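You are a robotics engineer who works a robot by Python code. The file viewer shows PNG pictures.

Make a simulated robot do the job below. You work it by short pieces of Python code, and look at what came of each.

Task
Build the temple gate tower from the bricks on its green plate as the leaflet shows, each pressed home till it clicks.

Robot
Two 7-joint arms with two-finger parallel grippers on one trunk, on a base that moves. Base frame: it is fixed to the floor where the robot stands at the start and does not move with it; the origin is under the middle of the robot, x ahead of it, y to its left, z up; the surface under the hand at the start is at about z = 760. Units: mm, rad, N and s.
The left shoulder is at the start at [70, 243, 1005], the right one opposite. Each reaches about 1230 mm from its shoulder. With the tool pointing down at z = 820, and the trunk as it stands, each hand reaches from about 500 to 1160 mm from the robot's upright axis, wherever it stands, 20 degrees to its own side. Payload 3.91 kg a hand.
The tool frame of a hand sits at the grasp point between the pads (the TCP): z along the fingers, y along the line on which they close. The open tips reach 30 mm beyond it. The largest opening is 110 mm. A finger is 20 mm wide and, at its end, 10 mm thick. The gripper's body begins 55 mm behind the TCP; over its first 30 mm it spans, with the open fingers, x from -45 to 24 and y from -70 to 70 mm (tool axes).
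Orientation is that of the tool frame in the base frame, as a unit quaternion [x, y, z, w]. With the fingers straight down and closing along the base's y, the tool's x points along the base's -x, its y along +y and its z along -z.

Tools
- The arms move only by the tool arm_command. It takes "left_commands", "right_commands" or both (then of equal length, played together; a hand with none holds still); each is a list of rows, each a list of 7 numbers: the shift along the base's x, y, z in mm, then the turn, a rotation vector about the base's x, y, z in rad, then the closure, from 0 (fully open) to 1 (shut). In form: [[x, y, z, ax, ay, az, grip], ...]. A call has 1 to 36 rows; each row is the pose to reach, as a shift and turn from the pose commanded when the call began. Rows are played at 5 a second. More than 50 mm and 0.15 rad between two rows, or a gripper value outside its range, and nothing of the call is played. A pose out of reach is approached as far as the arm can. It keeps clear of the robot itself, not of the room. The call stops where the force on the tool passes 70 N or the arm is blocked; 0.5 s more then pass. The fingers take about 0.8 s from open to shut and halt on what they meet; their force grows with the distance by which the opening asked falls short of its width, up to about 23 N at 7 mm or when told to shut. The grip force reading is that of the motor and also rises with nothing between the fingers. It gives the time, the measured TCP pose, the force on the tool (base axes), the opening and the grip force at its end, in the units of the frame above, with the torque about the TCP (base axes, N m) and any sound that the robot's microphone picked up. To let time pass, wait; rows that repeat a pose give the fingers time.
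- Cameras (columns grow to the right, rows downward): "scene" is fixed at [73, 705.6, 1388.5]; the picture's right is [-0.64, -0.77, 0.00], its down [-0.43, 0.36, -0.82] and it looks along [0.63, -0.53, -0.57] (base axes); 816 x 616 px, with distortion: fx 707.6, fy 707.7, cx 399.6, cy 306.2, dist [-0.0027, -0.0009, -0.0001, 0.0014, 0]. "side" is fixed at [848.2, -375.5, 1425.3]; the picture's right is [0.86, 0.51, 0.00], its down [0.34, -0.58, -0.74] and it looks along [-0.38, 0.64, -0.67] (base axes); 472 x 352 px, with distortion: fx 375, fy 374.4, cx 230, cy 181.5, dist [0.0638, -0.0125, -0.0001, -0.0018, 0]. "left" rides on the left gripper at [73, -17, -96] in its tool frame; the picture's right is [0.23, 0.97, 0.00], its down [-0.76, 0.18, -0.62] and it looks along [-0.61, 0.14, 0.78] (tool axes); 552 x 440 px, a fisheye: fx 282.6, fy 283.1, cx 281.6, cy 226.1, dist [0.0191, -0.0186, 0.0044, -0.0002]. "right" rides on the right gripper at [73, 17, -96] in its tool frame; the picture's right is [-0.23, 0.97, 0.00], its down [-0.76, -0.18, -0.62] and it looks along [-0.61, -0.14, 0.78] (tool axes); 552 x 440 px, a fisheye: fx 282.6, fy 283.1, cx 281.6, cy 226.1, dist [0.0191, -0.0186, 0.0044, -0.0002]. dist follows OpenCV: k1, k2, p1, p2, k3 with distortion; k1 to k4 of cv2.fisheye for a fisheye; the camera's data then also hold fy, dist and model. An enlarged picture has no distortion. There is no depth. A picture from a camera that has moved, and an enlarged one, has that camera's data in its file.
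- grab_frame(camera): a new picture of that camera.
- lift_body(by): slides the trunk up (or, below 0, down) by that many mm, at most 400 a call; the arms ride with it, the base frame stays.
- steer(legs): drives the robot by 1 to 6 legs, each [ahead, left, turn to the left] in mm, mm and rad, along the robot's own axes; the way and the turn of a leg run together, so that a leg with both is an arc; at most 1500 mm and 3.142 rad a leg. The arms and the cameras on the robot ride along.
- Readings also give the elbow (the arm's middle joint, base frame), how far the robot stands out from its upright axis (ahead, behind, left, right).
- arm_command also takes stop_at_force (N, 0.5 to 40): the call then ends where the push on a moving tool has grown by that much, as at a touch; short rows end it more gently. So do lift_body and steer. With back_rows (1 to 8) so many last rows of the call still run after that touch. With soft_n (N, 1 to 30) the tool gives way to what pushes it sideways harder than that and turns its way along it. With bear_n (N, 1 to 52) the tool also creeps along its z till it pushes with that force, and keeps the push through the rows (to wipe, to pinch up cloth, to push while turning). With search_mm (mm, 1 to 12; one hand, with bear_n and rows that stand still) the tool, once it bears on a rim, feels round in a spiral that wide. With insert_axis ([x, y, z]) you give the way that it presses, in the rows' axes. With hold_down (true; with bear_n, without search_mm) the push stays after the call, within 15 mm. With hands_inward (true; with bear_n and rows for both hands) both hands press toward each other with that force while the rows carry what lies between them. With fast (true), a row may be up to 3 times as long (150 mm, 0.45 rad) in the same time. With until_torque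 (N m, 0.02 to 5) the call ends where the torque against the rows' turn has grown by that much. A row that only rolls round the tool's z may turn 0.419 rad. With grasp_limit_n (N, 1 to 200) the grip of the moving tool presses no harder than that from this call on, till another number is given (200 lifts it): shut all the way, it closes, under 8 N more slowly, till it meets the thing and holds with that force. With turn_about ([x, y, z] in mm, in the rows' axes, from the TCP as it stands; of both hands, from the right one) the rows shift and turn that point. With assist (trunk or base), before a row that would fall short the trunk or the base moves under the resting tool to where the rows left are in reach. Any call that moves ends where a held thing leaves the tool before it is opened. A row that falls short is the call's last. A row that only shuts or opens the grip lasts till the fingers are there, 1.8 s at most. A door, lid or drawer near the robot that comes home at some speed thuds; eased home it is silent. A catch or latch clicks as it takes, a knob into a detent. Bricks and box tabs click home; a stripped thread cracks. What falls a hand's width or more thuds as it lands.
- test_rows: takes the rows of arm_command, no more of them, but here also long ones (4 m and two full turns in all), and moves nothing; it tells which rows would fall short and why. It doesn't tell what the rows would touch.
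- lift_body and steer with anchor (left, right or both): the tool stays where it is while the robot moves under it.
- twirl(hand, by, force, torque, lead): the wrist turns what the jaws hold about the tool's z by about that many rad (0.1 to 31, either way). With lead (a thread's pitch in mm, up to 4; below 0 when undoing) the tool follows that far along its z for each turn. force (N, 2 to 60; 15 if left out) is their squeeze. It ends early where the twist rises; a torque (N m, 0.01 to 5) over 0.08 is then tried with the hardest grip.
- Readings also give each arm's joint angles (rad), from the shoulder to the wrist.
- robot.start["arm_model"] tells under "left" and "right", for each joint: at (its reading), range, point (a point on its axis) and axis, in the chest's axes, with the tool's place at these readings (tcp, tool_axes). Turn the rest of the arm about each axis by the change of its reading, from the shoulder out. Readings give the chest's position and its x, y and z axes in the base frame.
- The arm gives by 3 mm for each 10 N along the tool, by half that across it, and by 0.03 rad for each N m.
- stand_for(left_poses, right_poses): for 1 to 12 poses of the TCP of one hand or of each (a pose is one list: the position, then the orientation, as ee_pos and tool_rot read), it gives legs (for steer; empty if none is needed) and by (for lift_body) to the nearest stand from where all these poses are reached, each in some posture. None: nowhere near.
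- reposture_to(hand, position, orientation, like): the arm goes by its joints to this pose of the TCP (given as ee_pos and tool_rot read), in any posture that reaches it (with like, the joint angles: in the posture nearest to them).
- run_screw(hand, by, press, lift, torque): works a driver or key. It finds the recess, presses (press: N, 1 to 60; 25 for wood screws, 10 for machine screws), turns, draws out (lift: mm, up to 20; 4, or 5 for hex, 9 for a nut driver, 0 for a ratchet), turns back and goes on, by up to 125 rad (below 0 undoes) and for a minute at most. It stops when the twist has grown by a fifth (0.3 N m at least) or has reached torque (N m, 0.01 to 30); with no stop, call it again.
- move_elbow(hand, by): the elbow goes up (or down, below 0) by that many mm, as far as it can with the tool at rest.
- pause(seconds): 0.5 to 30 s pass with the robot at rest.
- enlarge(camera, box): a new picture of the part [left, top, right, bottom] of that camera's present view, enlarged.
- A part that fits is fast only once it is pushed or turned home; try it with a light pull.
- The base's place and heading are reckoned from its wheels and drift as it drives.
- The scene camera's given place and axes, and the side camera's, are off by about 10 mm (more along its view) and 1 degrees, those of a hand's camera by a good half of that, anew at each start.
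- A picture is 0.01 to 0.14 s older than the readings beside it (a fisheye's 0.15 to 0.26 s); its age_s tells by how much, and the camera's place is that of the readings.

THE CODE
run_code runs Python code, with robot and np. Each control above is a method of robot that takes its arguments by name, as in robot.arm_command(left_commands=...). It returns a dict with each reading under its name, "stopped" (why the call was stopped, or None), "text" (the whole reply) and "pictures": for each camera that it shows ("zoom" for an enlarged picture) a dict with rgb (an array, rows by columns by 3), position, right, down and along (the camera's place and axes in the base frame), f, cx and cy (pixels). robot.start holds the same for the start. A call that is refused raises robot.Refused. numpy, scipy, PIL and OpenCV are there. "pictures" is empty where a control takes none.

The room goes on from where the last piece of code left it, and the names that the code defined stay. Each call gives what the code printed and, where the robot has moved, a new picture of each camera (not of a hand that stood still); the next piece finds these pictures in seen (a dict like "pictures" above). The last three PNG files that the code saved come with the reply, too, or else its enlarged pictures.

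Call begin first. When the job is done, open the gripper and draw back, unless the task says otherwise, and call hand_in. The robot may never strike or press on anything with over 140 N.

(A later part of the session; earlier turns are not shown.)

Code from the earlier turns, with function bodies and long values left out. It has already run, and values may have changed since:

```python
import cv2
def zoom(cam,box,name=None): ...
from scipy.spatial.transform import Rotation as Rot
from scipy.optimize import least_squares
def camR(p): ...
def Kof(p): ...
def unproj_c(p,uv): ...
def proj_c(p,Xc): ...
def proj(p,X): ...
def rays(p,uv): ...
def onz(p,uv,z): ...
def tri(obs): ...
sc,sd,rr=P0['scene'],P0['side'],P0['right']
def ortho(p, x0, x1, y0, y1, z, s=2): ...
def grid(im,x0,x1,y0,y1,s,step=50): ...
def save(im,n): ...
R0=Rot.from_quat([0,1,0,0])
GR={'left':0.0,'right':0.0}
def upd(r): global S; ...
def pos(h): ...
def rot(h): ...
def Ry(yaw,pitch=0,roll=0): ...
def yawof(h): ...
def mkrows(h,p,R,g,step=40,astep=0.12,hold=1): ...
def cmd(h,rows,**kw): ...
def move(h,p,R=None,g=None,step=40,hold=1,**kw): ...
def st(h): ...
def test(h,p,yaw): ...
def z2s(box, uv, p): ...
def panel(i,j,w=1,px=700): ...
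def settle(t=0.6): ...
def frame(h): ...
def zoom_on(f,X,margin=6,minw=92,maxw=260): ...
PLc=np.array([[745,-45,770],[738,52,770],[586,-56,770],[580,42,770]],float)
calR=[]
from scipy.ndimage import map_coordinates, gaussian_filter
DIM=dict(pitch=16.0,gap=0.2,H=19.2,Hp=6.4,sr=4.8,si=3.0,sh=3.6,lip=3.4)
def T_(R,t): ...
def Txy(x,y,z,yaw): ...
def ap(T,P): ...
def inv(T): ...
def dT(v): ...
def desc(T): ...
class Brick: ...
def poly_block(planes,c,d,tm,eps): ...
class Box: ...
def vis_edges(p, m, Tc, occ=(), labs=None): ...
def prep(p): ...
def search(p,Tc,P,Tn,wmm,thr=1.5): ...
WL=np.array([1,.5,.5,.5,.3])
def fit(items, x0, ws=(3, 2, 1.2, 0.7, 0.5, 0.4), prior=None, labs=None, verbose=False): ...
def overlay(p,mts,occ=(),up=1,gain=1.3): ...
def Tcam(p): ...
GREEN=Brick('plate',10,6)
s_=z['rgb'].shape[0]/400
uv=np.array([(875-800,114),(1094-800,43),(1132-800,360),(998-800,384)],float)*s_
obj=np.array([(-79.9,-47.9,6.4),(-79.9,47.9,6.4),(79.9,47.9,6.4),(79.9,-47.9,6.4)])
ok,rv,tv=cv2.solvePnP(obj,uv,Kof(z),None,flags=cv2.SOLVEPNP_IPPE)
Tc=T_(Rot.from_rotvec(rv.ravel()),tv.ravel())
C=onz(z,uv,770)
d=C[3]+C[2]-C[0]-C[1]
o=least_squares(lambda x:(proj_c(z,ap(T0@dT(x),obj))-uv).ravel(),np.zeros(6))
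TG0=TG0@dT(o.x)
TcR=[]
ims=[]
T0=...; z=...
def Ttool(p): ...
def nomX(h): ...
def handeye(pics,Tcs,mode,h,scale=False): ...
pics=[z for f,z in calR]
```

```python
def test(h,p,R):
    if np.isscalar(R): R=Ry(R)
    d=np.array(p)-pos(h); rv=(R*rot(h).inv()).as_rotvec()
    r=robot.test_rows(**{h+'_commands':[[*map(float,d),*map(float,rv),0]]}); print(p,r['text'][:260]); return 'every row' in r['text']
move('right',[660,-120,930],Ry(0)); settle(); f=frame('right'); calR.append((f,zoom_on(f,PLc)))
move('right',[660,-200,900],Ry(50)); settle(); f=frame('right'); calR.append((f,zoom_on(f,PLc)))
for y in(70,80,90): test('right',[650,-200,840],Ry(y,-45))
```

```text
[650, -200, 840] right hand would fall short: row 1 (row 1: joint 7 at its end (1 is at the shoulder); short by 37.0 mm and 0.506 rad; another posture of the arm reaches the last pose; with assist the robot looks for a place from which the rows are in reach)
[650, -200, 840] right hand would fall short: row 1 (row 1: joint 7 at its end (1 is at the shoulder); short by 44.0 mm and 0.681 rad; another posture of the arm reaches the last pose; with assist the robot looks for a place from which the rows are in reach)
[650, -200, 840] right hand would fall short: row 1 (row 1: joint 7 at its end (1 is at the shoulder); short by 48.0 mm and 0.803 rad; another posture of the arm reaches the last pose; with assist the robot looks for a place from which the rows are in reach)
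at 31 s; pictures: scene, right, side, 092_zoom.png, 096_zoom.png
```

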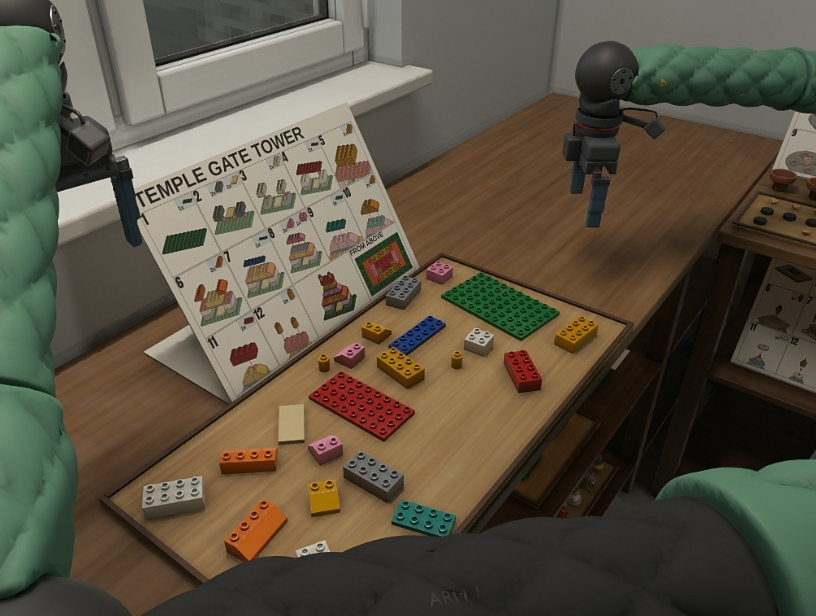

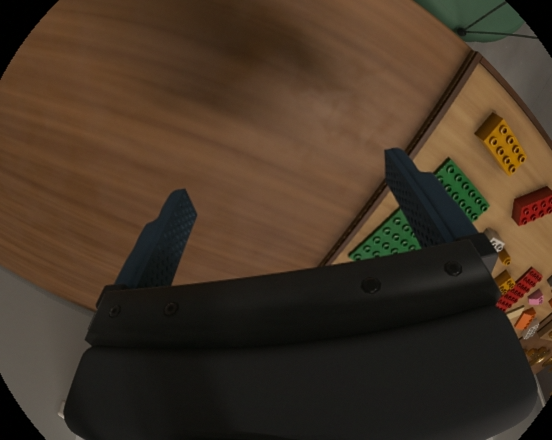

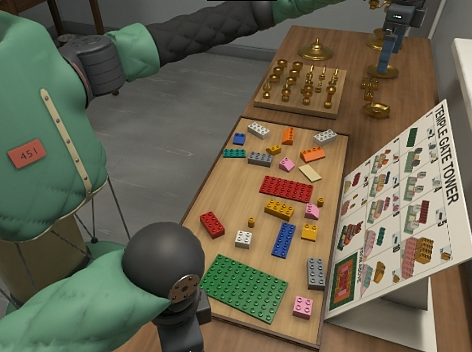

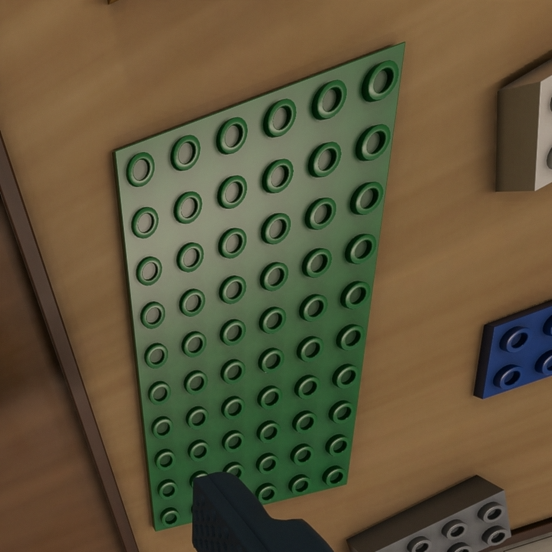

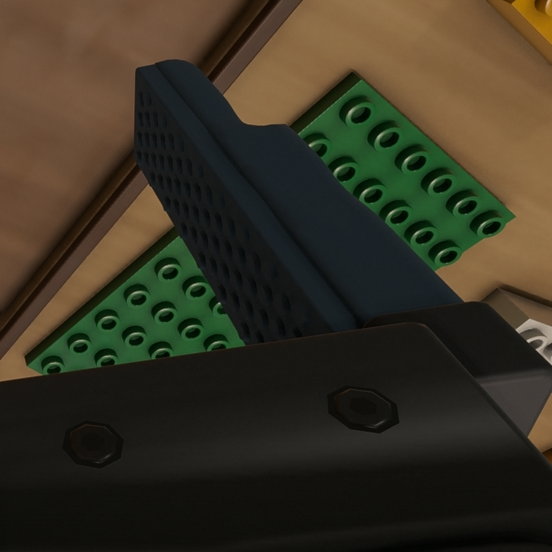

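```python
calR.pop()
for R in (Ry(0,0,65),Ry(10,0,65),Ry(20,0,65),Ry(20,0,50)): test('right',[610,-200,860],R)
```

```text
[610, -200, 860] every row is in reach
[610, -200, 860] every row is in reach
[610, -200, 860] every row is in reach
[610, -200, 860] every row is in reach
at 31 s; pictures: scene, side
```

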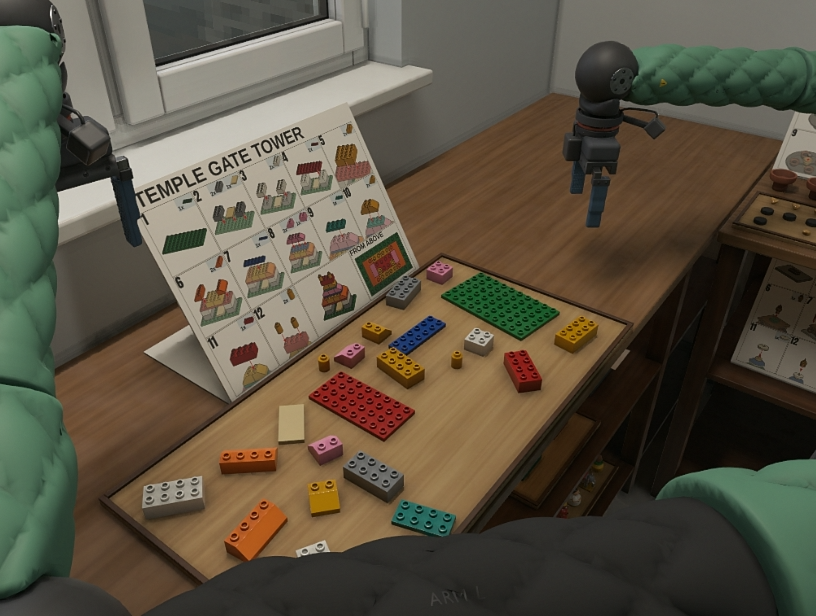

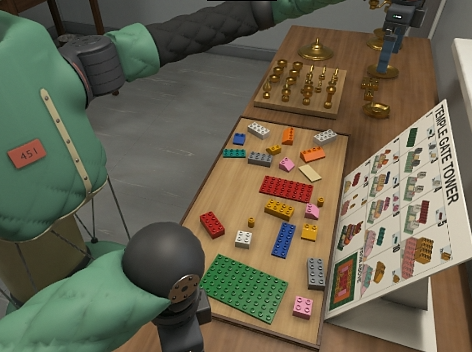

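```python
move('right',[620,-200,900],Ry(10,0,20))
r=move('right',[620,-200,880],Ry(5,0,65)); settle(); print(r['text'])
f=frame('right'); z=zoom_on(f,PLc); save(z['rgb'],'a1.png'); calR.append((f,z))
```

```text
time: 35.2
left_ee_pos: [731.9, 558.2, 1064.4]
left_tool_rot: [0.0, 1.0, -0.002, -0.001]
left_force: [0.1, -0.1, 0.4]
left_torque: [0.0, 0.0, -0.01]
left_grip_width: 109.9
left_grip_force: 0.1
left_joint angles: [1.702, 1.18, -1.246, 1.627, 1.649, -2.007, 0.471]
left_elbow: [304.7, 728.3, 1044.4]
right_ee_pos: [619.5, -199.9, 880.6]
right_tool_rot: [-0.035, 0.843, 0.537, -0.022]
right_force: [1.4, 0.0, 0.1]
right_torque: [0.02, 0.01, 0.04]
right_grip_width: 110.2
right_grip_force: 0.0
right_joint angles: [1.21, 1.21, -1.222, 2.124, -0.747, 0.897, -2.656]
right_elbow: [285.3, -735.6, 936.5]
right joints allow a turn about the tool's z of: [6.283, -0.349]
trunk travel left (down, up): [-443.0, 497.0]
robot x, y, heading: [3.1, 0.7, 0.006]
stands out: [797.0, 270.0, 815.0, 825.0]
chest position: [8.7, 1.7, 1000.4]
chest axes: [[1.0, -0.0001, -0.0076], [0.0001, 1.0, -0.0007], [0.0076, 0.0007, 1.0]]
at 36 s; pictures: scene, right, side, a1.png
```

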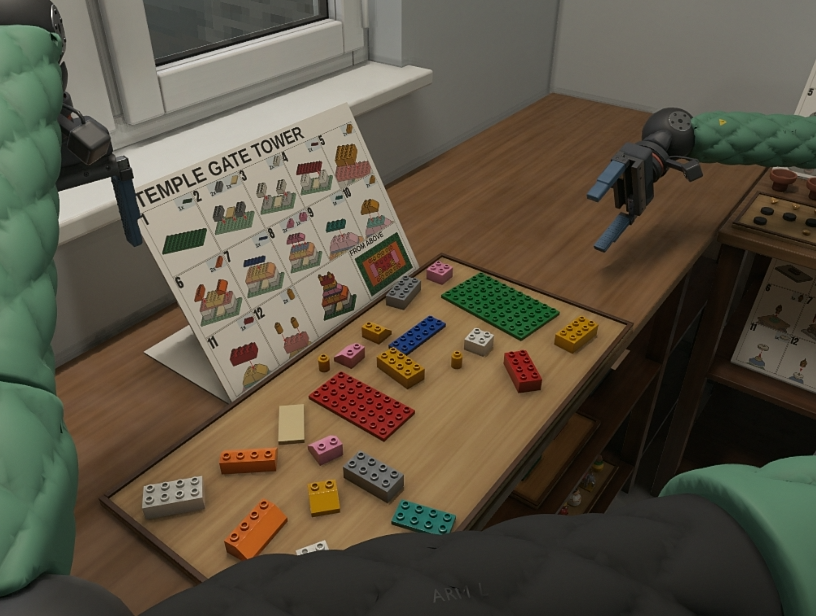

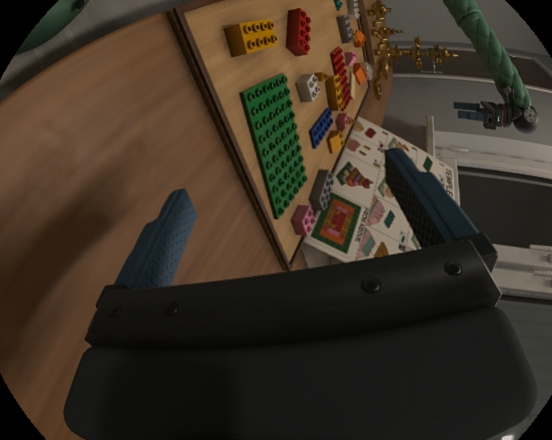

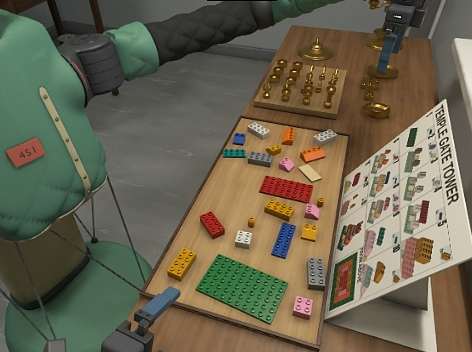

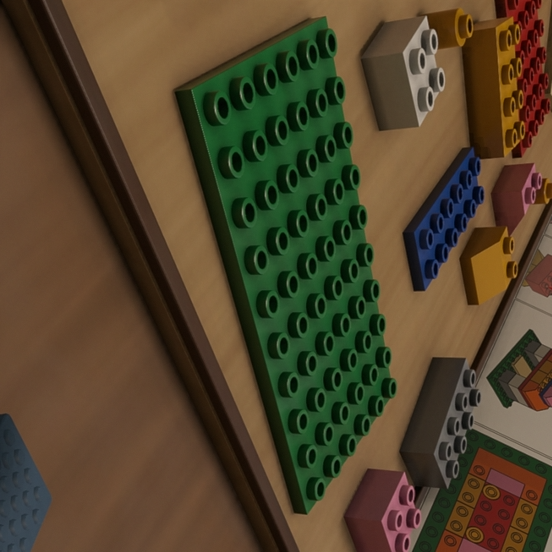

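```python
print(onz(sc,[(770,215),(785,180),(725,225)],850),onz(sc,[(770,215),(785,180),(725,225)],780))
move('left',[620,450,1000],Ry(0))
r=move('left',[660,60,930],Ry(0)); settle(); print(r['text'])
calL=[]
f=frame('left'); z=zoom_on(f,PLc); calL.append((f,z))
for p,R in [((680,0,870),Ry(45)),((680,0,870),Ry(90)),((680,0,870),Ry(140)),((680,0,870),Ry(-45)),((680,0,870),Ry(-90)),((680,0,870),Ry(-140)),((600,0,800),Ry(3)),((720,0,800),Ry(3))]: test('left',p,R)
```

```text
[[ 481.83 -433.55  850.  ]
 [ 531.43 -587.46  850.  ]
 [ 511.23 -344.4   850.  ]] [[ 534.97 -581.63  780.  ]
 [ 591.02 -755.55  780.  ]
 [ 568.2  -480.89  780.  ]]
time: 41.4
left_ee_pos: [659.6, 60.0, 929.2]
left_tool_rot: [-0.002, 1.0, 0.002, 0.0]
left_force: [-0.5, -0.4, -0.3]
left_torque: [-0.03, 0.03, 0.0]
left_grip_width: 109.9
left_grip_force: 0.0
left_joint angles: [1.648, 0.646, -1.412, 2.011, 1.707, -1.728, 1.382]
left_elbow: [521.7, 536.0, 1043.9]
right_ee_pos: [619.3, -201.2, 880.7]
right_tool_rot: [-0.035, 0.842, 0.538, -0.022]
right_force: [0.5, -0.4, -0.6]
right_torque: [0.0, -0.03, 0.0]
right_grip_width: 110.2
right_grip_force: 0.1
right_joint angles: [1.213, 1.21, -1.225, 2.128, -0.749, 0.895, -2.655]
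right_elbow: [282.5, -735.3, 933.7]
left joints allow a turn about the tool's z of: [4.363, -1.571]
trunk travel left (down, up): [-443.0, 497.0]
robot x, y, heading: [3.1, 0.7, 0.006]
stands out: [712.0, 270.0, 620.0, 827.0]
chest position: [9.6, -1.6, 1001.2]
chest axes: [[1.0, 0.0, -0.0087], [0.0, 1.0, 0.0019], [0.0087, -0.0019, 1.0]]
(680, 0, 870) every row is in reach
(680, 0, 870) every row is in reach
(680, 0, 870) left hand would fall short: row 1 (row 1: joint 3, 7 at its end (1 is at the shoulder); short by 11.0 mm and 0.314 rad; another posture of the arm reaches the last pose; with assist the robot looks for a place from which the rows are in reach)
(680, 0, 870) every row is in reach
(680, 0, 870) every row is in reach
(680, 0, 870) every row is in reach
(600, 0, 800) every row is in reach
(720, 0, 800) every row is in reach
at 42 s; pictures: scene, left, side, 116_zoom.png
```

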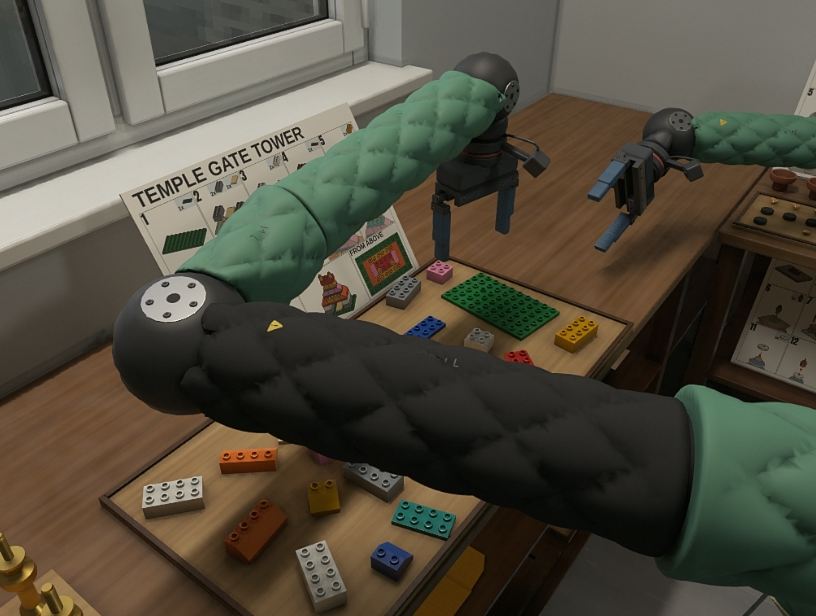

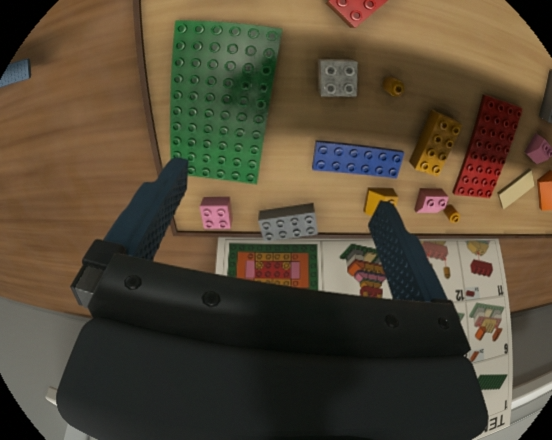

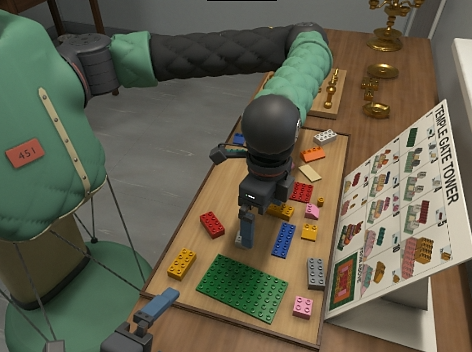

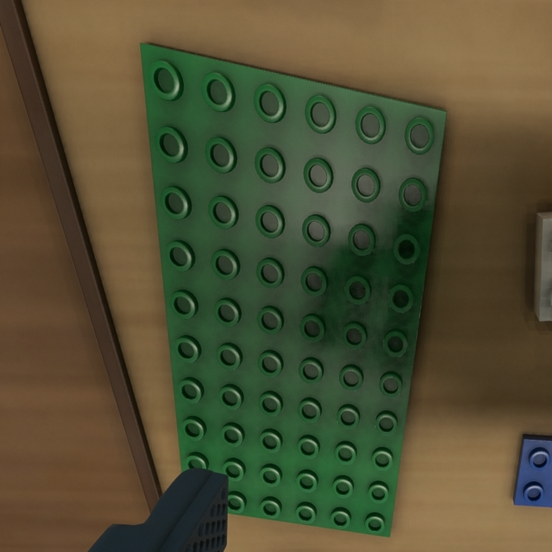

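```python
CM={h:[pos(h),rot(h)] for h in('left','right')}
def mkrows(h,p,R,g,step=40,astep=0.12,hold=1):
    d=np.array(p,float)-CM[h][0]; rv=(R*CM[h][1].inv()).as_rotvec() if R is not None else np.zeros(3)
    n=int(max(1,np.ceil(np.linalg.norm(d)/step),np.ceil(np.linalg.norm(rv)/astep)))
    rows=[[*(d*(i+1)/n),*(rv*(i+1)/n),g] for i in range(n)]
    return rows+[rows[-1]]*hold
def cmd(h,rows,**kw):
    r=robot.arm_command(**{h+'_commands':[[float(x) for x in q] for q in rows]},**kw); upd(r); GR[h]=rows[-1][6]
    CM[h]=[CM[h][0]+np.array(rows[-1][:3]),Rot.from_rotvec(rows[-1][3:6])*CM[h][1]]
    dev=np.linalg.norm(CM[h][0]-pos(h))
    if r['stopped']: print('STOPPED:',r['stopped'])
    if r['stopped'] or dev>5 or 'bear_n' in kw:
        if not r['stopped'] and 'bear_n' not in kw: print('deviation',CM[h][0]-pos(h))
        CM[h]=[pos(h),rot(h)]
    for l in r['text'].split('\n'):
        if 'sound' in l or 'heard' in l or 'click' in l or 'short' in l: print('>>',l)
    return r
_frame=frame
def frame(h):
    p=_frame(h)
    if h in CM: p['cm']=T_(CM[h][1],CM[h][0])
    return p
_zo=zoom_on
def zoom_on(f,X,**k):
    p=_zo(f,X,**k)
    if 'cm' in f: p['cm']=f['cm']
    return p
calL[0][1]['cm']=T_(CM['left'][1],CM['left'][0])
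for p,R in [((690,0,900),Ry(0)),((690,0,980),Ry(0)),((720,0,850),Ry(0)),((665,-5,835),Ry(3)),((670,10,860),Ry(45)),((660,20,870),Ry(85)),((680,0,870),Ry(0,-20,0)),((680,-10,860),Ry(-45)),((665,-20,870),Ry(-90)),((640,-10,880),Ry(-140)),((665,-20,880),Ry(-60,15,0)),((665,10,860),Ry(0,0,-20)),((650,-5,860),Ry(3,15,0))]:
    move('left',p,R); settle()
    f=frame('left'); z=zoom_on(f,PLc); calL.append((f,z)); print(pos('left')-CM['left'][0],np.degrees((rot('left')*CM['left'][1].inv()).as_rotvec()))
move('left',(665,0,880),Ry(3))
```

```text
[0.2 0.3 0.4] [ 0.11 -0.   -0.46]
[-0.8 -0.2  0.9] [ 0.11  0.   -0.46]
[-0.4  1.1  1.4] [ 0.11  0.   -0.46]
[0.3 0.8 1.4] [ 0.23  0.01 -0.59]
[-0.6  1.   0.9] [ 0.11  0.04 -0.44]
[ 0.6 -0.7  0. ] [ 0.17  0.15 -0.27]
[0.2 0.9 1.5] [ 0.27  0.08 -0.19]
[-0.4  0.9  0.6] [-0.26 -0.02 -0.28]
[0.  1.8 1.6] [ 0.    0.16 -0.  ]
[ 0.3 -0.3  0.8] [ 0.14  0.29 -0.12]
[1.3 0.4 0.6] [-0.07 -0.2  -0.44]
[0.5 0.  1.3] [ 0.19  0.03 -0.47]
[1.3 0.6 1.3] [-0.08 -0.17 -0.1 ]
at 75 s; pictures: scene, left, side, 169_zoom.png, 173_zoom.png, 177_zoom.png
```

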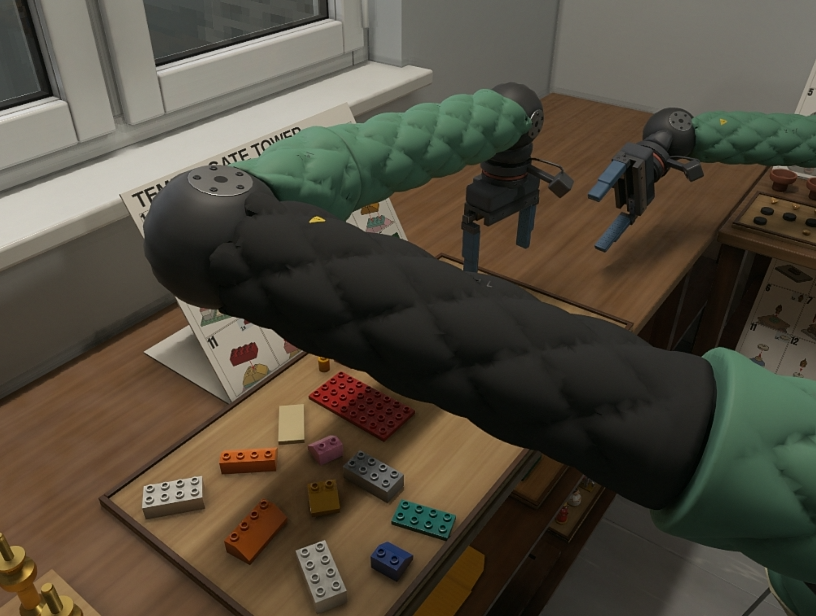

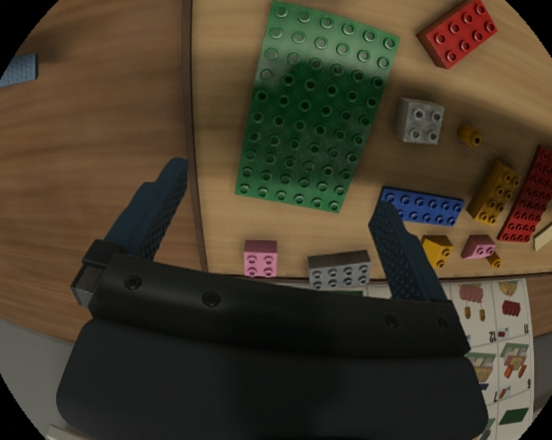

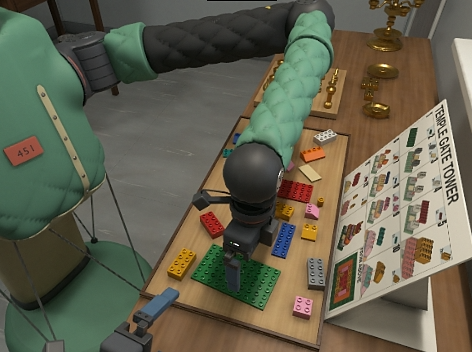

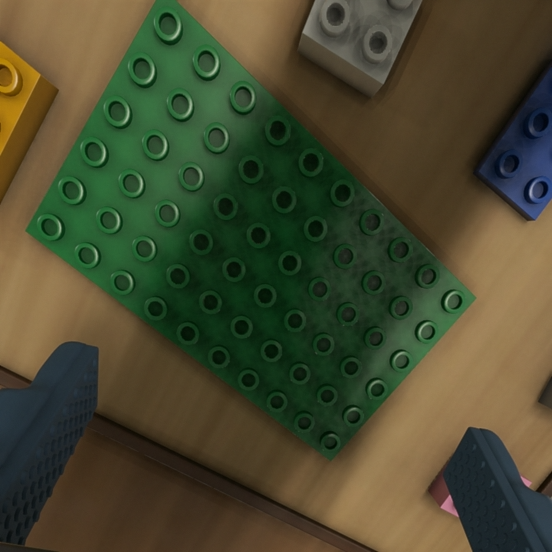

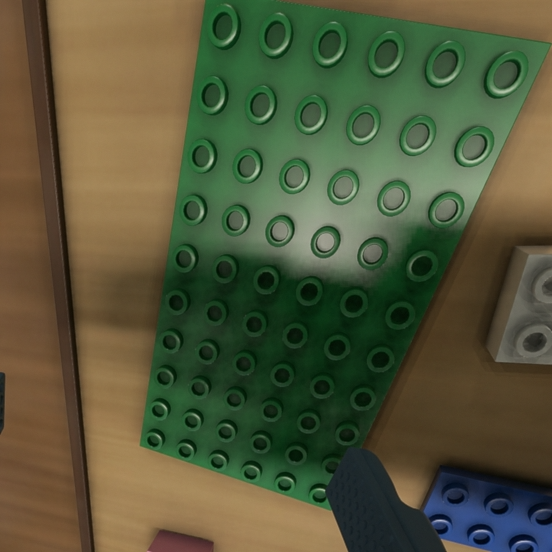

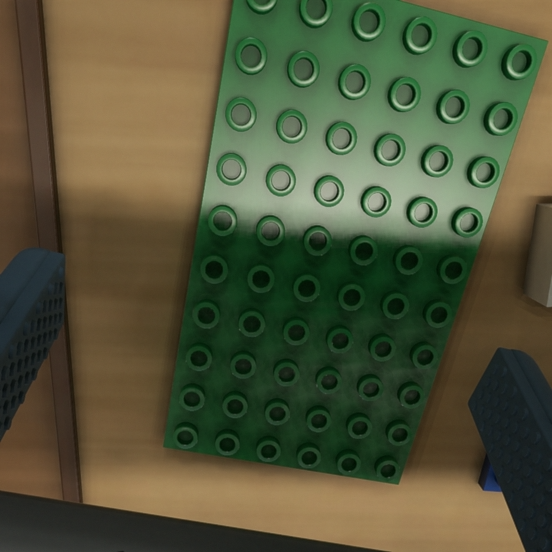

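```python
TG0=Txy(656,-3.8,768.5,3.25)
def fitplate(z,T0,ws=(9,7,5,3,2)):
    x,info=fit([(z,GREEN,lambda x:T0@dT(x),None)],np.zeros(6),ws=ws,labs=(0,),prior=lambda x:x*[.1,.1,.1,20,20,20])
    x,info=fit([(z,GREEN,lambda x:T0@dT(x),None)],x,ws=(1.4,1,.7,.5,.4))
    return T0@dT(x),info
TcL=[];ims=[]
for f,z in calL:
    Tc,info=fitplate(z,inv(Tcam(z))@TG0); TcL.append(Tc); print(desc(Tcam(z)@Tc),info); ims.append(cv2.resize(overlay(z,[(GREEN,Tc)]),(330,330)))
ims+= [ims[0]*0]
save(np.vstack([np.hstack(ims[i*5:i*5+5]) for i in range(3)]),'a1.png')
def handeye(pics,Tcs,mode,h,scale=False):
    def A(p): return Tcam(p) if mode=='cam' else (Ttool(p) if mode=='tool' else p['cm'])@nomX(h)
    def errs(x):
        out=[]
        for p,Tc in zip(pics,Tcs):
            Tc=Tc.copy(); Tc[:3,3]*=1+x[12]
            E=inv(TG0@dT(x[6:12]))@A(p)@dT(x[:6])@Tc
            out.append(np.r_[E[:3,3],Rot.from_matrix(E[:3,:3]).as_rotvec()*150])
        return np.array(out)
    o=least_squares(lambda x:np.r_[errs(x).ravel(),x[12]*(1 if scale else 1e5)],np.zeros(13))
    print(mode,'X',o.x[:3],np.degrees(o.x[3:6]),'plate',desc(TG0@dT(o.x[6:12])),'scale',round(o.x[12],4),'rms',errs(o.x).std(0))
    return o.x,errs(o.x)
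pics=[z for f,z in calL]
for mode in('cam','tool','cm'):
    for s in(False,True): x,e=handeye(pics,TcL,mode,'left',s)
print(e)
```

```text
[663.44  -0.71 758.45   3.43   0.02   0.5 ] {'n': 2778, 'med': [0.075, 0.076, 0.295, 0.102, 0.152]}
[664.84   0.85 759.24   3.39   0.27   0.15] {'n': 2626, 'med': [0.115, None, 0.252, 0.125, 0.173]}
[664.66   0.81 757.19   3.38  -0.2    0.07] {'n': 2646, 'med': [0.14, None, 0.327, 0.154, 0.212]}
[664.71   0.94 758.69   3.45   0.12  -0.27] {'n': 2123, 'med': [0.168, None, 0.2, 0.156, 0.134]}
[656.44 -11.83 787.01   8.03  11.38   3.23] {'n': 1127, 'med': [0.043, 0.543, 0.338, 0.348, 0.359]}
[659.1  -13.82 783.23  10.77  13.77  -1.84] {'n': 1185, 'med': [0.061, None, 0.407, 0.441, 0.396]}
[670.75 -11.84 779.81  11.47  16.15   1.65] {'n': 1079, 'med': [0.087, None, 0.386, 0.365, 0.362]}
[657.33  -9.58 789.45   7.3   11.54  -1.55] {'n': 770, 'med': [0.112, None, 0.32, 0.285, 0.332]}
[648.02   0.63 756.85   2.73 -11.26   2.86] {'n': 1291, 'med': [0.378, None, 0.469, 0.448, 0.489]}
[654.58  -3.95 747.26   3.85  -0.98  10.85] {'n': 1559, 'med': [0.088, 0.397, 0.429, 0.467, 0.445]}
[633.73  -6.33 735.36   3.09   0.78   4.88] {'n': 1774, 'med': [0.177, 0.582, 0.556, 0.593, 0.491]}
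[661.66  -5.82 799.5    4.44   5.54   1.5 ] {'n': 1137, 'med': [0.309, None, 0.369, 0.418, 0.391]}
[655.06  -6.84 788.67   4.04  13.43   1.78] {'n': 1111, 'med': [0.061, 0.366, 0.36, 0.345, 0.296]}
[657.7  -13.33 792.13   8.71  12.29   6.9 ] {'n': 1194, 'med': [0.031, 0.32, 0.304, 0.309, 0.277]}
cam X [24.14  1.91 -4.54] [-0.46 -6.32  1.54] plate [656.48  -2.27 776.97   0.33   4.78  -0.66] scale -0.0 rms [ 7.64  6.45 18.79 10.78 17.01  7.31]
cam X [18.53 -1.54 20.52] [-0.76 -6.82  2.31] plate [656.77  -1.41 805.16  -0.55   4.55  -0.6 ] scale -0.2443 rms [ 8.11  6.57 14.08 10.37 17.1   7.34]
tool X [25.27  0.92 -1.81] [-0.41 -6.67  1.99] plate [656.89  -2.05 774.47  -0.11   4.8   -0.73] scale -0.0 rms [ 8.01  6.62 19.03 10.88 16.95  7.39]
tool X [19.19 -2.62 24.06] [-0.72 -7.17  2.79] plate [657.21  -1.16 803.88  -1.01   4.57  -0.65] scale -0.2536 rms [ 8.3   6.84 14.03 10.43 17.07  7.41]
cm X [26.02  1.46 -2.56] [-0.46 -6.93  2.28] plate [656.75  -2.55 774.55  -0.19   4.73  -0.82] scale -0.0 rms [ 7.91  6.5  18.92 10.9  16.95  7.43]
cm X [20.   -2.08 22.45] [-0.78 -7.39  3.04] plate [657.02  -1.65 802.96  -1.04   4.49  -0.73] scale -0.2454 rms [ 8.36  6.84 14.11 10.45 17.06  7.46]
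[[ -4.38  14.6    5.24  -6.03 -16.01  -6.21]
 [  9.44   3.68  -4.04  -7.82 -15.19  -5.69]
 [ 10.07  -0.17  14.92  -7.76 -16.36  -5.94]
 [ 16.97   8.25 -16.3   -8.56 -15.39  -5.8 ]
 [ -6.23  -5.83   0.5   -0.79  13.94   5.47]
 [ -3.8   -8.68   5.17 -10.17  14.54  13.55]
 [  6.34  -9.43   5.13   5.57  20.07  15.58]
 [ -4.25   0.79   8.13  -6.47  14.27   2.  ]
 [ -1.98   7.34 -14.53  -0.17 -37.33  -6.09]
 [  3.34   0.59 -19.67  26.28  -5.42  -4.85]
 [-16.02  -1.31 -27.71  19.39  -0.96  -6.69]
 [  3.44  -4.43  23.34  -4.64  13.37  -0.63]
 [ -5.54   3.23   6.06  -3.47  13.56  -2.81]
 [ -7.39  -8.63  13.77   4.66  16.92   8.09]]
at 75 s; pictures: a1.png
```

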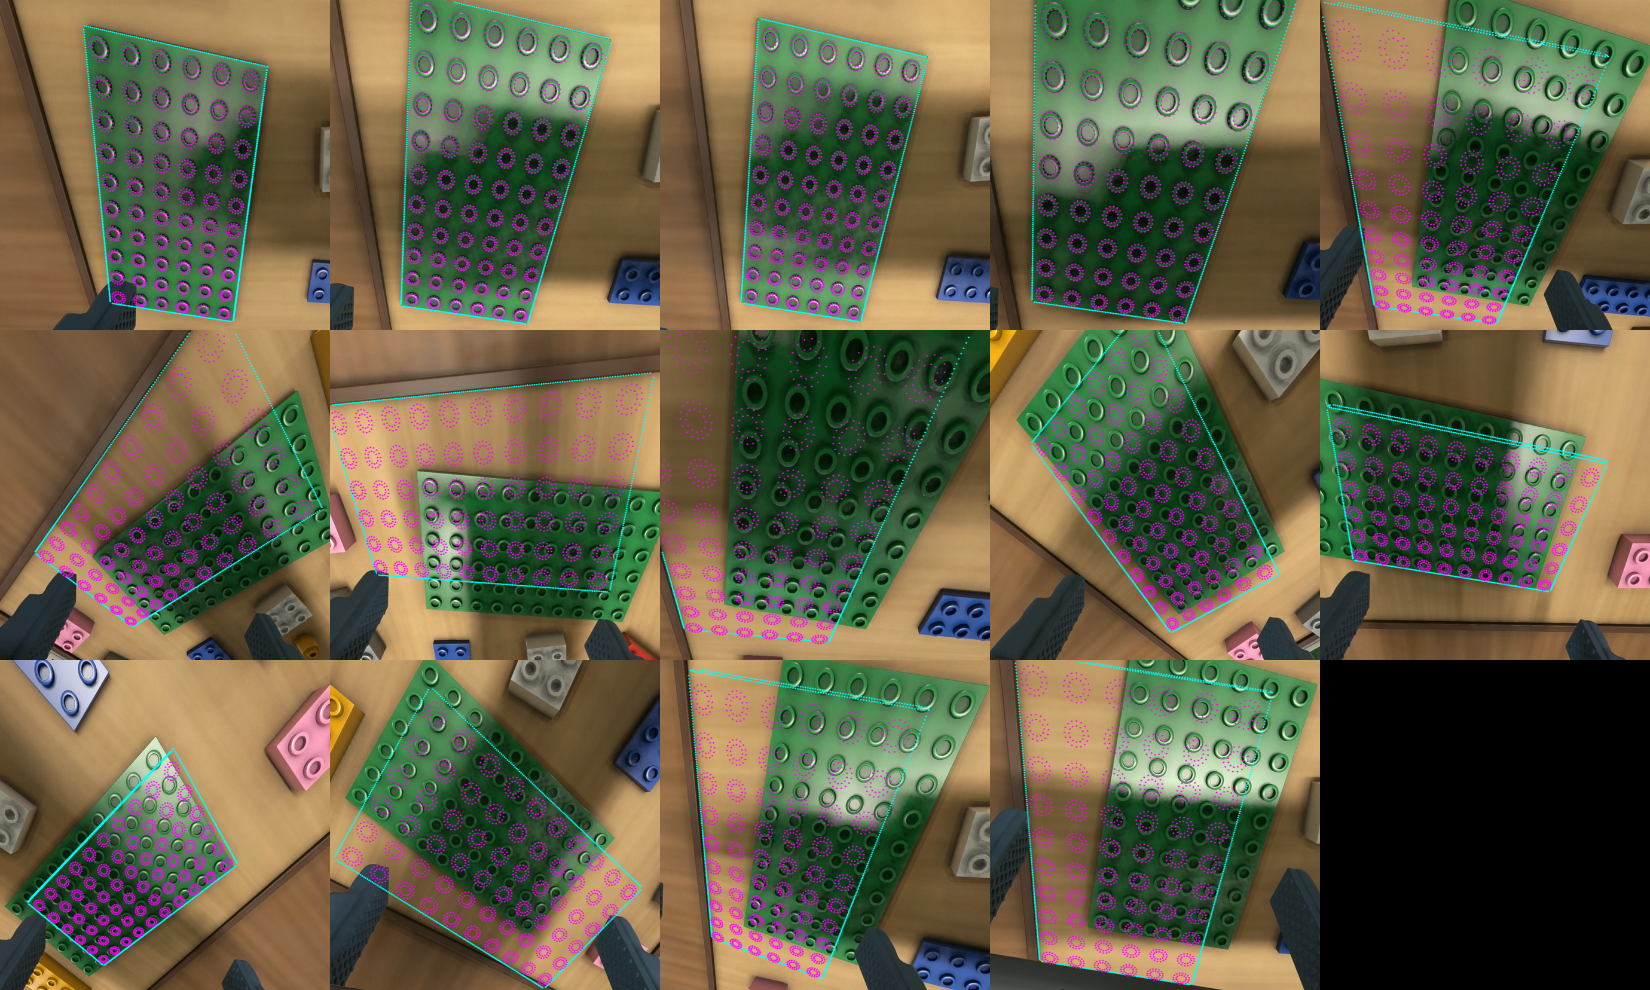

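```python
settle(); st('left')
fs=frame('side'); fr=frame('right')
save(np.hstack([cv2.resize(sd['rgb'][100:350,130:380],None,fx=3,fy=3),cv2.resize(fs['rgb'][100:350,130:380],None,fx=3,fy=3)]),'a1.png')
z=zoom_on(fr,PLc+[-10,10,0]); save(z['rgb'],'a2.png')
z=calL[8][1]; s_=552/330
uv=np.array([(1018-990,421-330),(1195-990,634-330),(1284-990,552-330)],float)*s_
print(onz(z,uv,765))
z=calL[10][1]; print(onz(z,np.array([(6,906-660),(156,737-660),(237,864-660)])*s_,765))
z=calL[11][1]; print(onz(z,np.array([(346-330,799-660),(614-330,838-660),(552-330,935-660)])*s_,765))
```

```text
left pos [664.6   0.5 880.9] rv [-0.11 -0.11  2.75] F [-0.5, 0.6, -0.1] T [-0.02, 0.02, 0.07] w 109.9 0.1
[[565.16 -40.98 765.  ]
 [748.17 -30.42 765.  ]
 [716.88  62.15 765.  ]]
[[545.84  46.09 765.  ]
 [703.48  56.07 765.  ]
 [712.33 -38.02 765.  ]]
[[562.54 -41.1  765.  ]
 [712.99  62.39 765.  ]
 [733.51 -18.26 765.  ]]
at 76 s; pictures: scene, side, a1.png, a2.png
```

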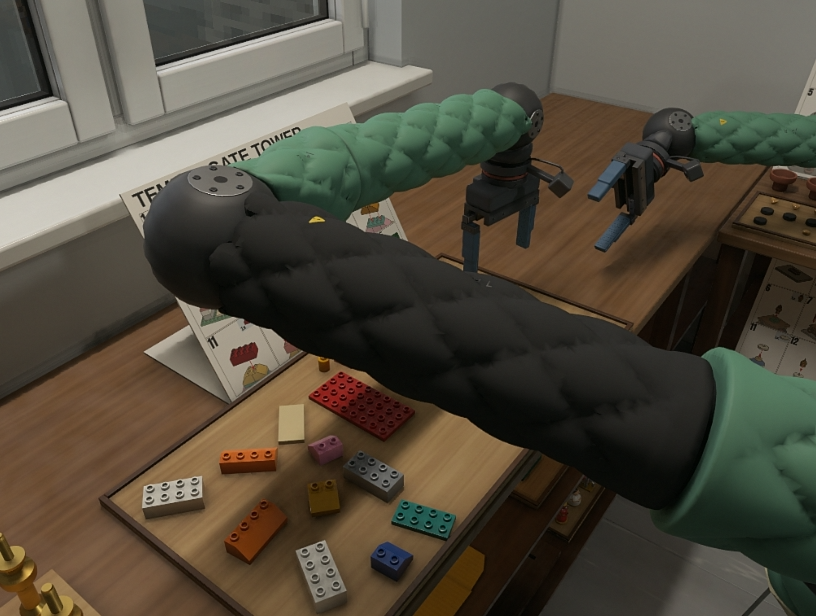

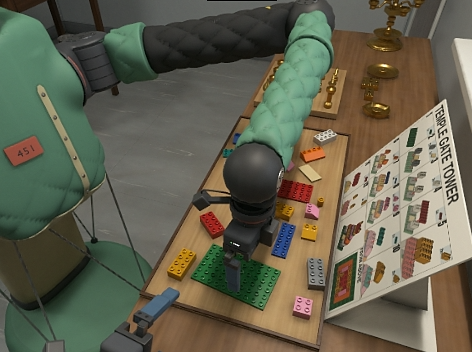

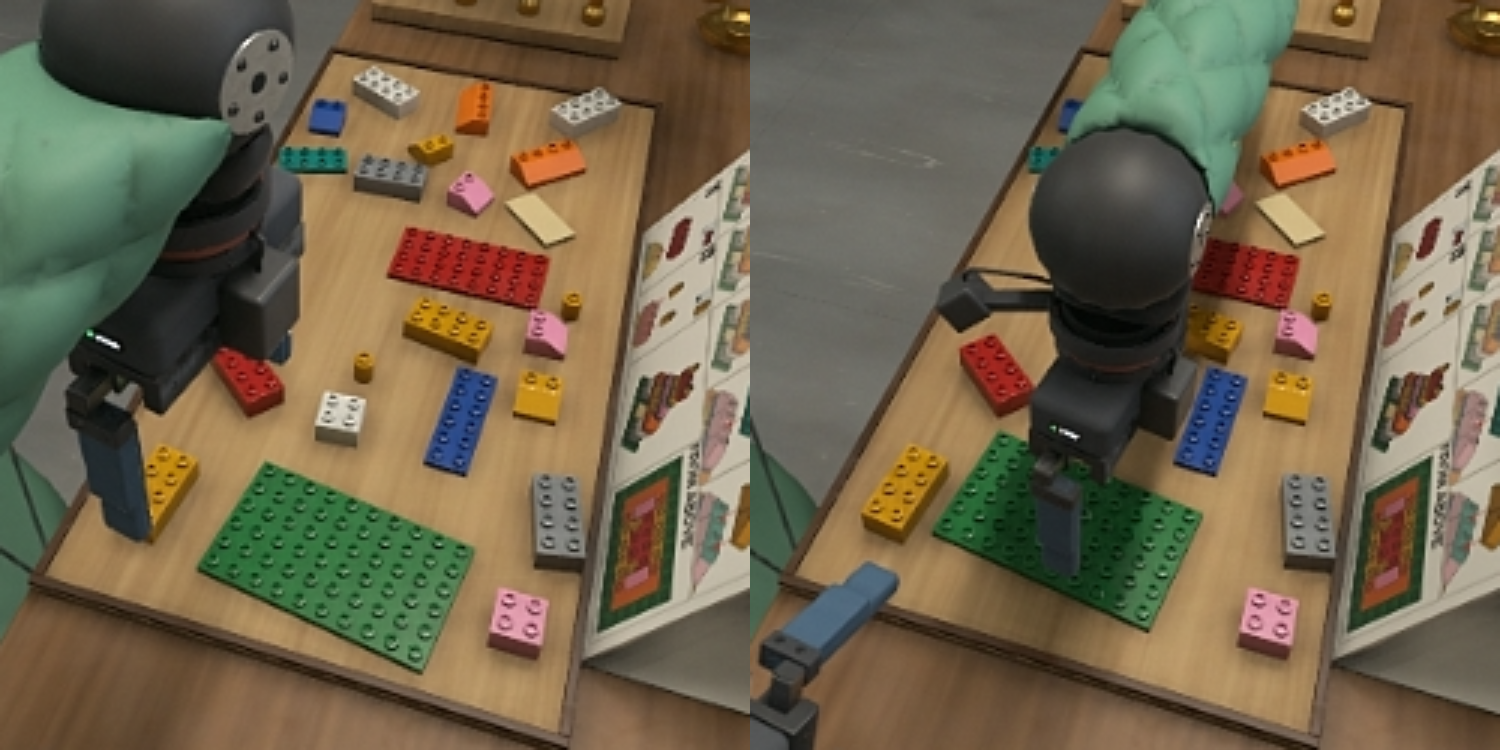

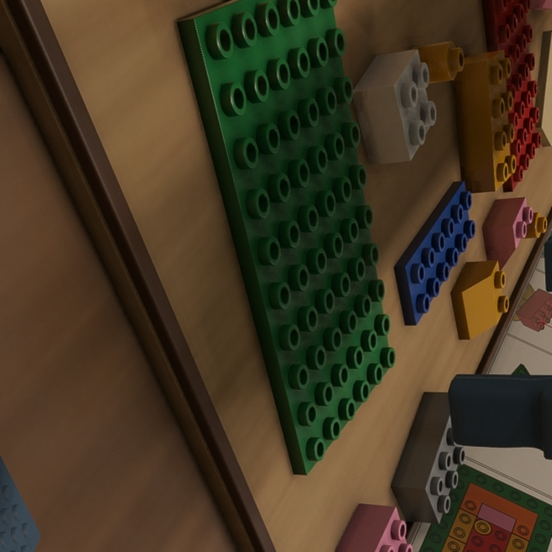

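```python
TG1=Txy(634,8.5,768.5,3.3)
Xg=dT([0,0,0,0,0,0])
ims=[]
for i,(f,z) in enumerate(calL):
    if i>=4:
        best=None
        ya=np.radians(Rot.from_matrix(Ttool(z)[:3,:3]@R0.as_matrix()).as_euler('ZYX',degrees=True)[0])
        off=np.array([8.5*np.cos(ya)-4.5*np.sin(ya),8.5*np.sin(ya)+4.5*np.cos(ya),-9.5])
        T0=TG1.copy();T0[:3,3]+=off
        Tc,info=fitplate(z,inv(Tcam(z))@T0,ws=(5,4,3,2)); TcL[i]=Tc; print(desc(Tcam(z)@Tc),info)
    ims.append(cv2.resize(overlay(z,[(GREEN,TcL[i])]),(330,330)))
ims+= [ims[0]*0]
save(np.vstack([np.hstack(ims[i*5:i*5+5]) for i in range(3)]),'a1.png')
def handeye(pics,Tcs,mode,h,scale=False,n0=4):
    def A(p): return Tcam(p) if mode=='cam' else (Ttool(p) if mode=='tool' else p['cm'])@nomX(h)
    def errs(x):
        out=[]
        for i,(p,Tc) in enumerate(zip(pics,Tcs)):
            Tc=Tc.copy(); Tc[:3,3]*=1+x[12]
            G=TG1@dT(x[6:12])@(dT([x[13],x[14],0,0,0,x[15]]) if i<n0 else np.eye(4))
            E=inv(G)@A(p)@dT(x[:6])@Tc
            out.append(np.r_[E[:3,3],Rot.from_matrix(E[:3,:3]).as_rotvec()*150])
        return np.array(out)
    o=least_squares(lambda x:np.r_[errs(x).ravel(),x[12]*(1 if scale else 1e5)],np.zeros(16))
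    print(mode,'X',o.x[:3],np.degrees(o.x[3:6]),'plate',desc(TG1@dT(o.x[6:12])),'scale',round(o.x[12],4),'rms',errs(o.x).std(0),o.x[13:])
    return o.x,errs(o.x)
for mode in('cam','tool','cm'):
    for s in(False,True): x,e=handeye(pics,TcL,mode,'left',s)
print(e)
```

```text
[640.67  15.95 758.76   3.51   0.12   0.01] {'n': 1748, 'med': [0.129, None, 0.412, 0.43, 0.341]}
[633.71  21.5  756.37   1.6   -2.72   4.39] {'n': 2154, 'med': [0.061, 0.322, 0.49, 0.476, 0.572]}
[625.99  21.37 758.8    2.26  -1.64   2.24] {'n': 2284, 'med': [0.112, 0.391, 0.497, 0.447, 0.508]}
[660.71  17.26 746.12   4.64   2.5    1.5 ] {'n': 1180, 'med': [0.194, None, 0.361, 0.352, 0.424]}
[639.78   5.71 755.9    3.46  -2.39   0.04] {'n': 1519, 'med': [0.123, None, 0.459, 0.449, 0.574]}
[640.18  -1.69 745.57   3.48  -0.18   0.23] {'n': 1732, 'med': [0.033, 0.418, 0.473, 0.448, 0.437]}
[627.2    0.95 755.18   4.23  -1.96   6.87] {'n': 1964, 'med': [0.098, 0.562, 0.519, 0.461, 0.51]}
[637.57   7.13 755.61   3.47  -0.47   0.23] {'n': 1823, 'med': [0.074, None, 0.408, 0.425, 0.441]}
[640.16  14.97 757.38   3.46  -0.06   0.5 ] {'n': 2596, 'med': [0.086, None, 0.258, 0.128, 0.164]}
[640.55  17.82 752.04   3.22   2.54  -0.31] {'n': 1809, 'med': [0.083, None, 0.396, 0.385, 0.404]}
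cam X [ -7.51   2.52 -24.14] [-0.39  1.01  0.47] plate [632.46  10.57 776.45   3.59  -0.58   1.83] scale -0.0 rms [3.59 2.06 5.31 4.33 4.06 1.98] [ 20.51 -16.35   0.  ]
cam X [ -7.49   2.36 -22.89] [-0.4   1.02  0.47] plate [632.68  10.44 777.52   3.6   -0.59   1.83] scale -0.0097 rms [3.57 2.06 5.31 4.33 4.06 1.98] [ 20.51 -16.04   0.  ]
tool X [ -6.12   1.15 -21.24] [-0.36  0.63  1.02] plate [633.05  10.87 773.57   3.07  -0.54   1.8 ] scale -0.0 rms [3.57 1.75 4.94 4.38 3.99 1.97] [ 20.45 -15.5    0.  ]
tool X [ -6.09   0.85 -18.9 ] [-0.38  0.65  1.02] plate [633.46  10.61 775.59   3.08  -0.56   1.8 ] scale -0.0182 rms [3.51 1.79 4.92 4.37 3.99 1.97] [ 20.46 -14.93   0.  ]
cm X [ -5.52   1.59 -22.21] [-0.45  0.45  1.21] plate [632.84  10.26 773.74   3.1   -0.63   1.71] scale -0.0 rms [3.42 2.07 5.2  4.3  4.02 1.88] [ 21.01 -15.37   0.  ]
cm X [ -5.52   1.43 -20.95] [-0.47  0.47  1.21] plate [633.06  10.13 774.83   3.11  -0.64   1.71] scale -0.0098 rms [3.4  2.1  5.2  4.3  4.02 1.89] [ 21.01 -15.07   0.  ]
[[ -1.11   0.86   1.68  -0.07   0.8   -0.38]
 [ -0.04  -0.36   3.27  -1.83   1.59   0.24]
 [  1.     1.72   2.87  -1.76   0.42  -0.03]
 [  0.14  -2.22   2.93  -2.57   1.37   0.17]
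 [ -2.64  -2.9    2.61  -2.12   1.42   1.12]
 [ -2.46  -0.75   2.68   8.93  -4.08  -3.91]
 [ -1.27   0.08   4.09   1.92  -0.2   -2.77]
 [ 10.25  -0.46 -13.95   1.64   7.54   4.19]
 [ -3.77  -0.87   0.98  -2.15  -7.03   0.37]
 [  2.09  -1.48 -10.42  -4.7   -2.08  -0.41]
 [ -1.03   1.25  -0.98  10.48  -5.02   2.24]
 [ -1.85  -2.36   2.04  -3.35  -1.64  -0.24]
 [ -2.51   5.44   2.71  -0.72   0.46   0.79]
 [  3.19   2.05  -0.51  -2.63   7.97  -1.38]]
at 76 s; pictures: a1.png
```

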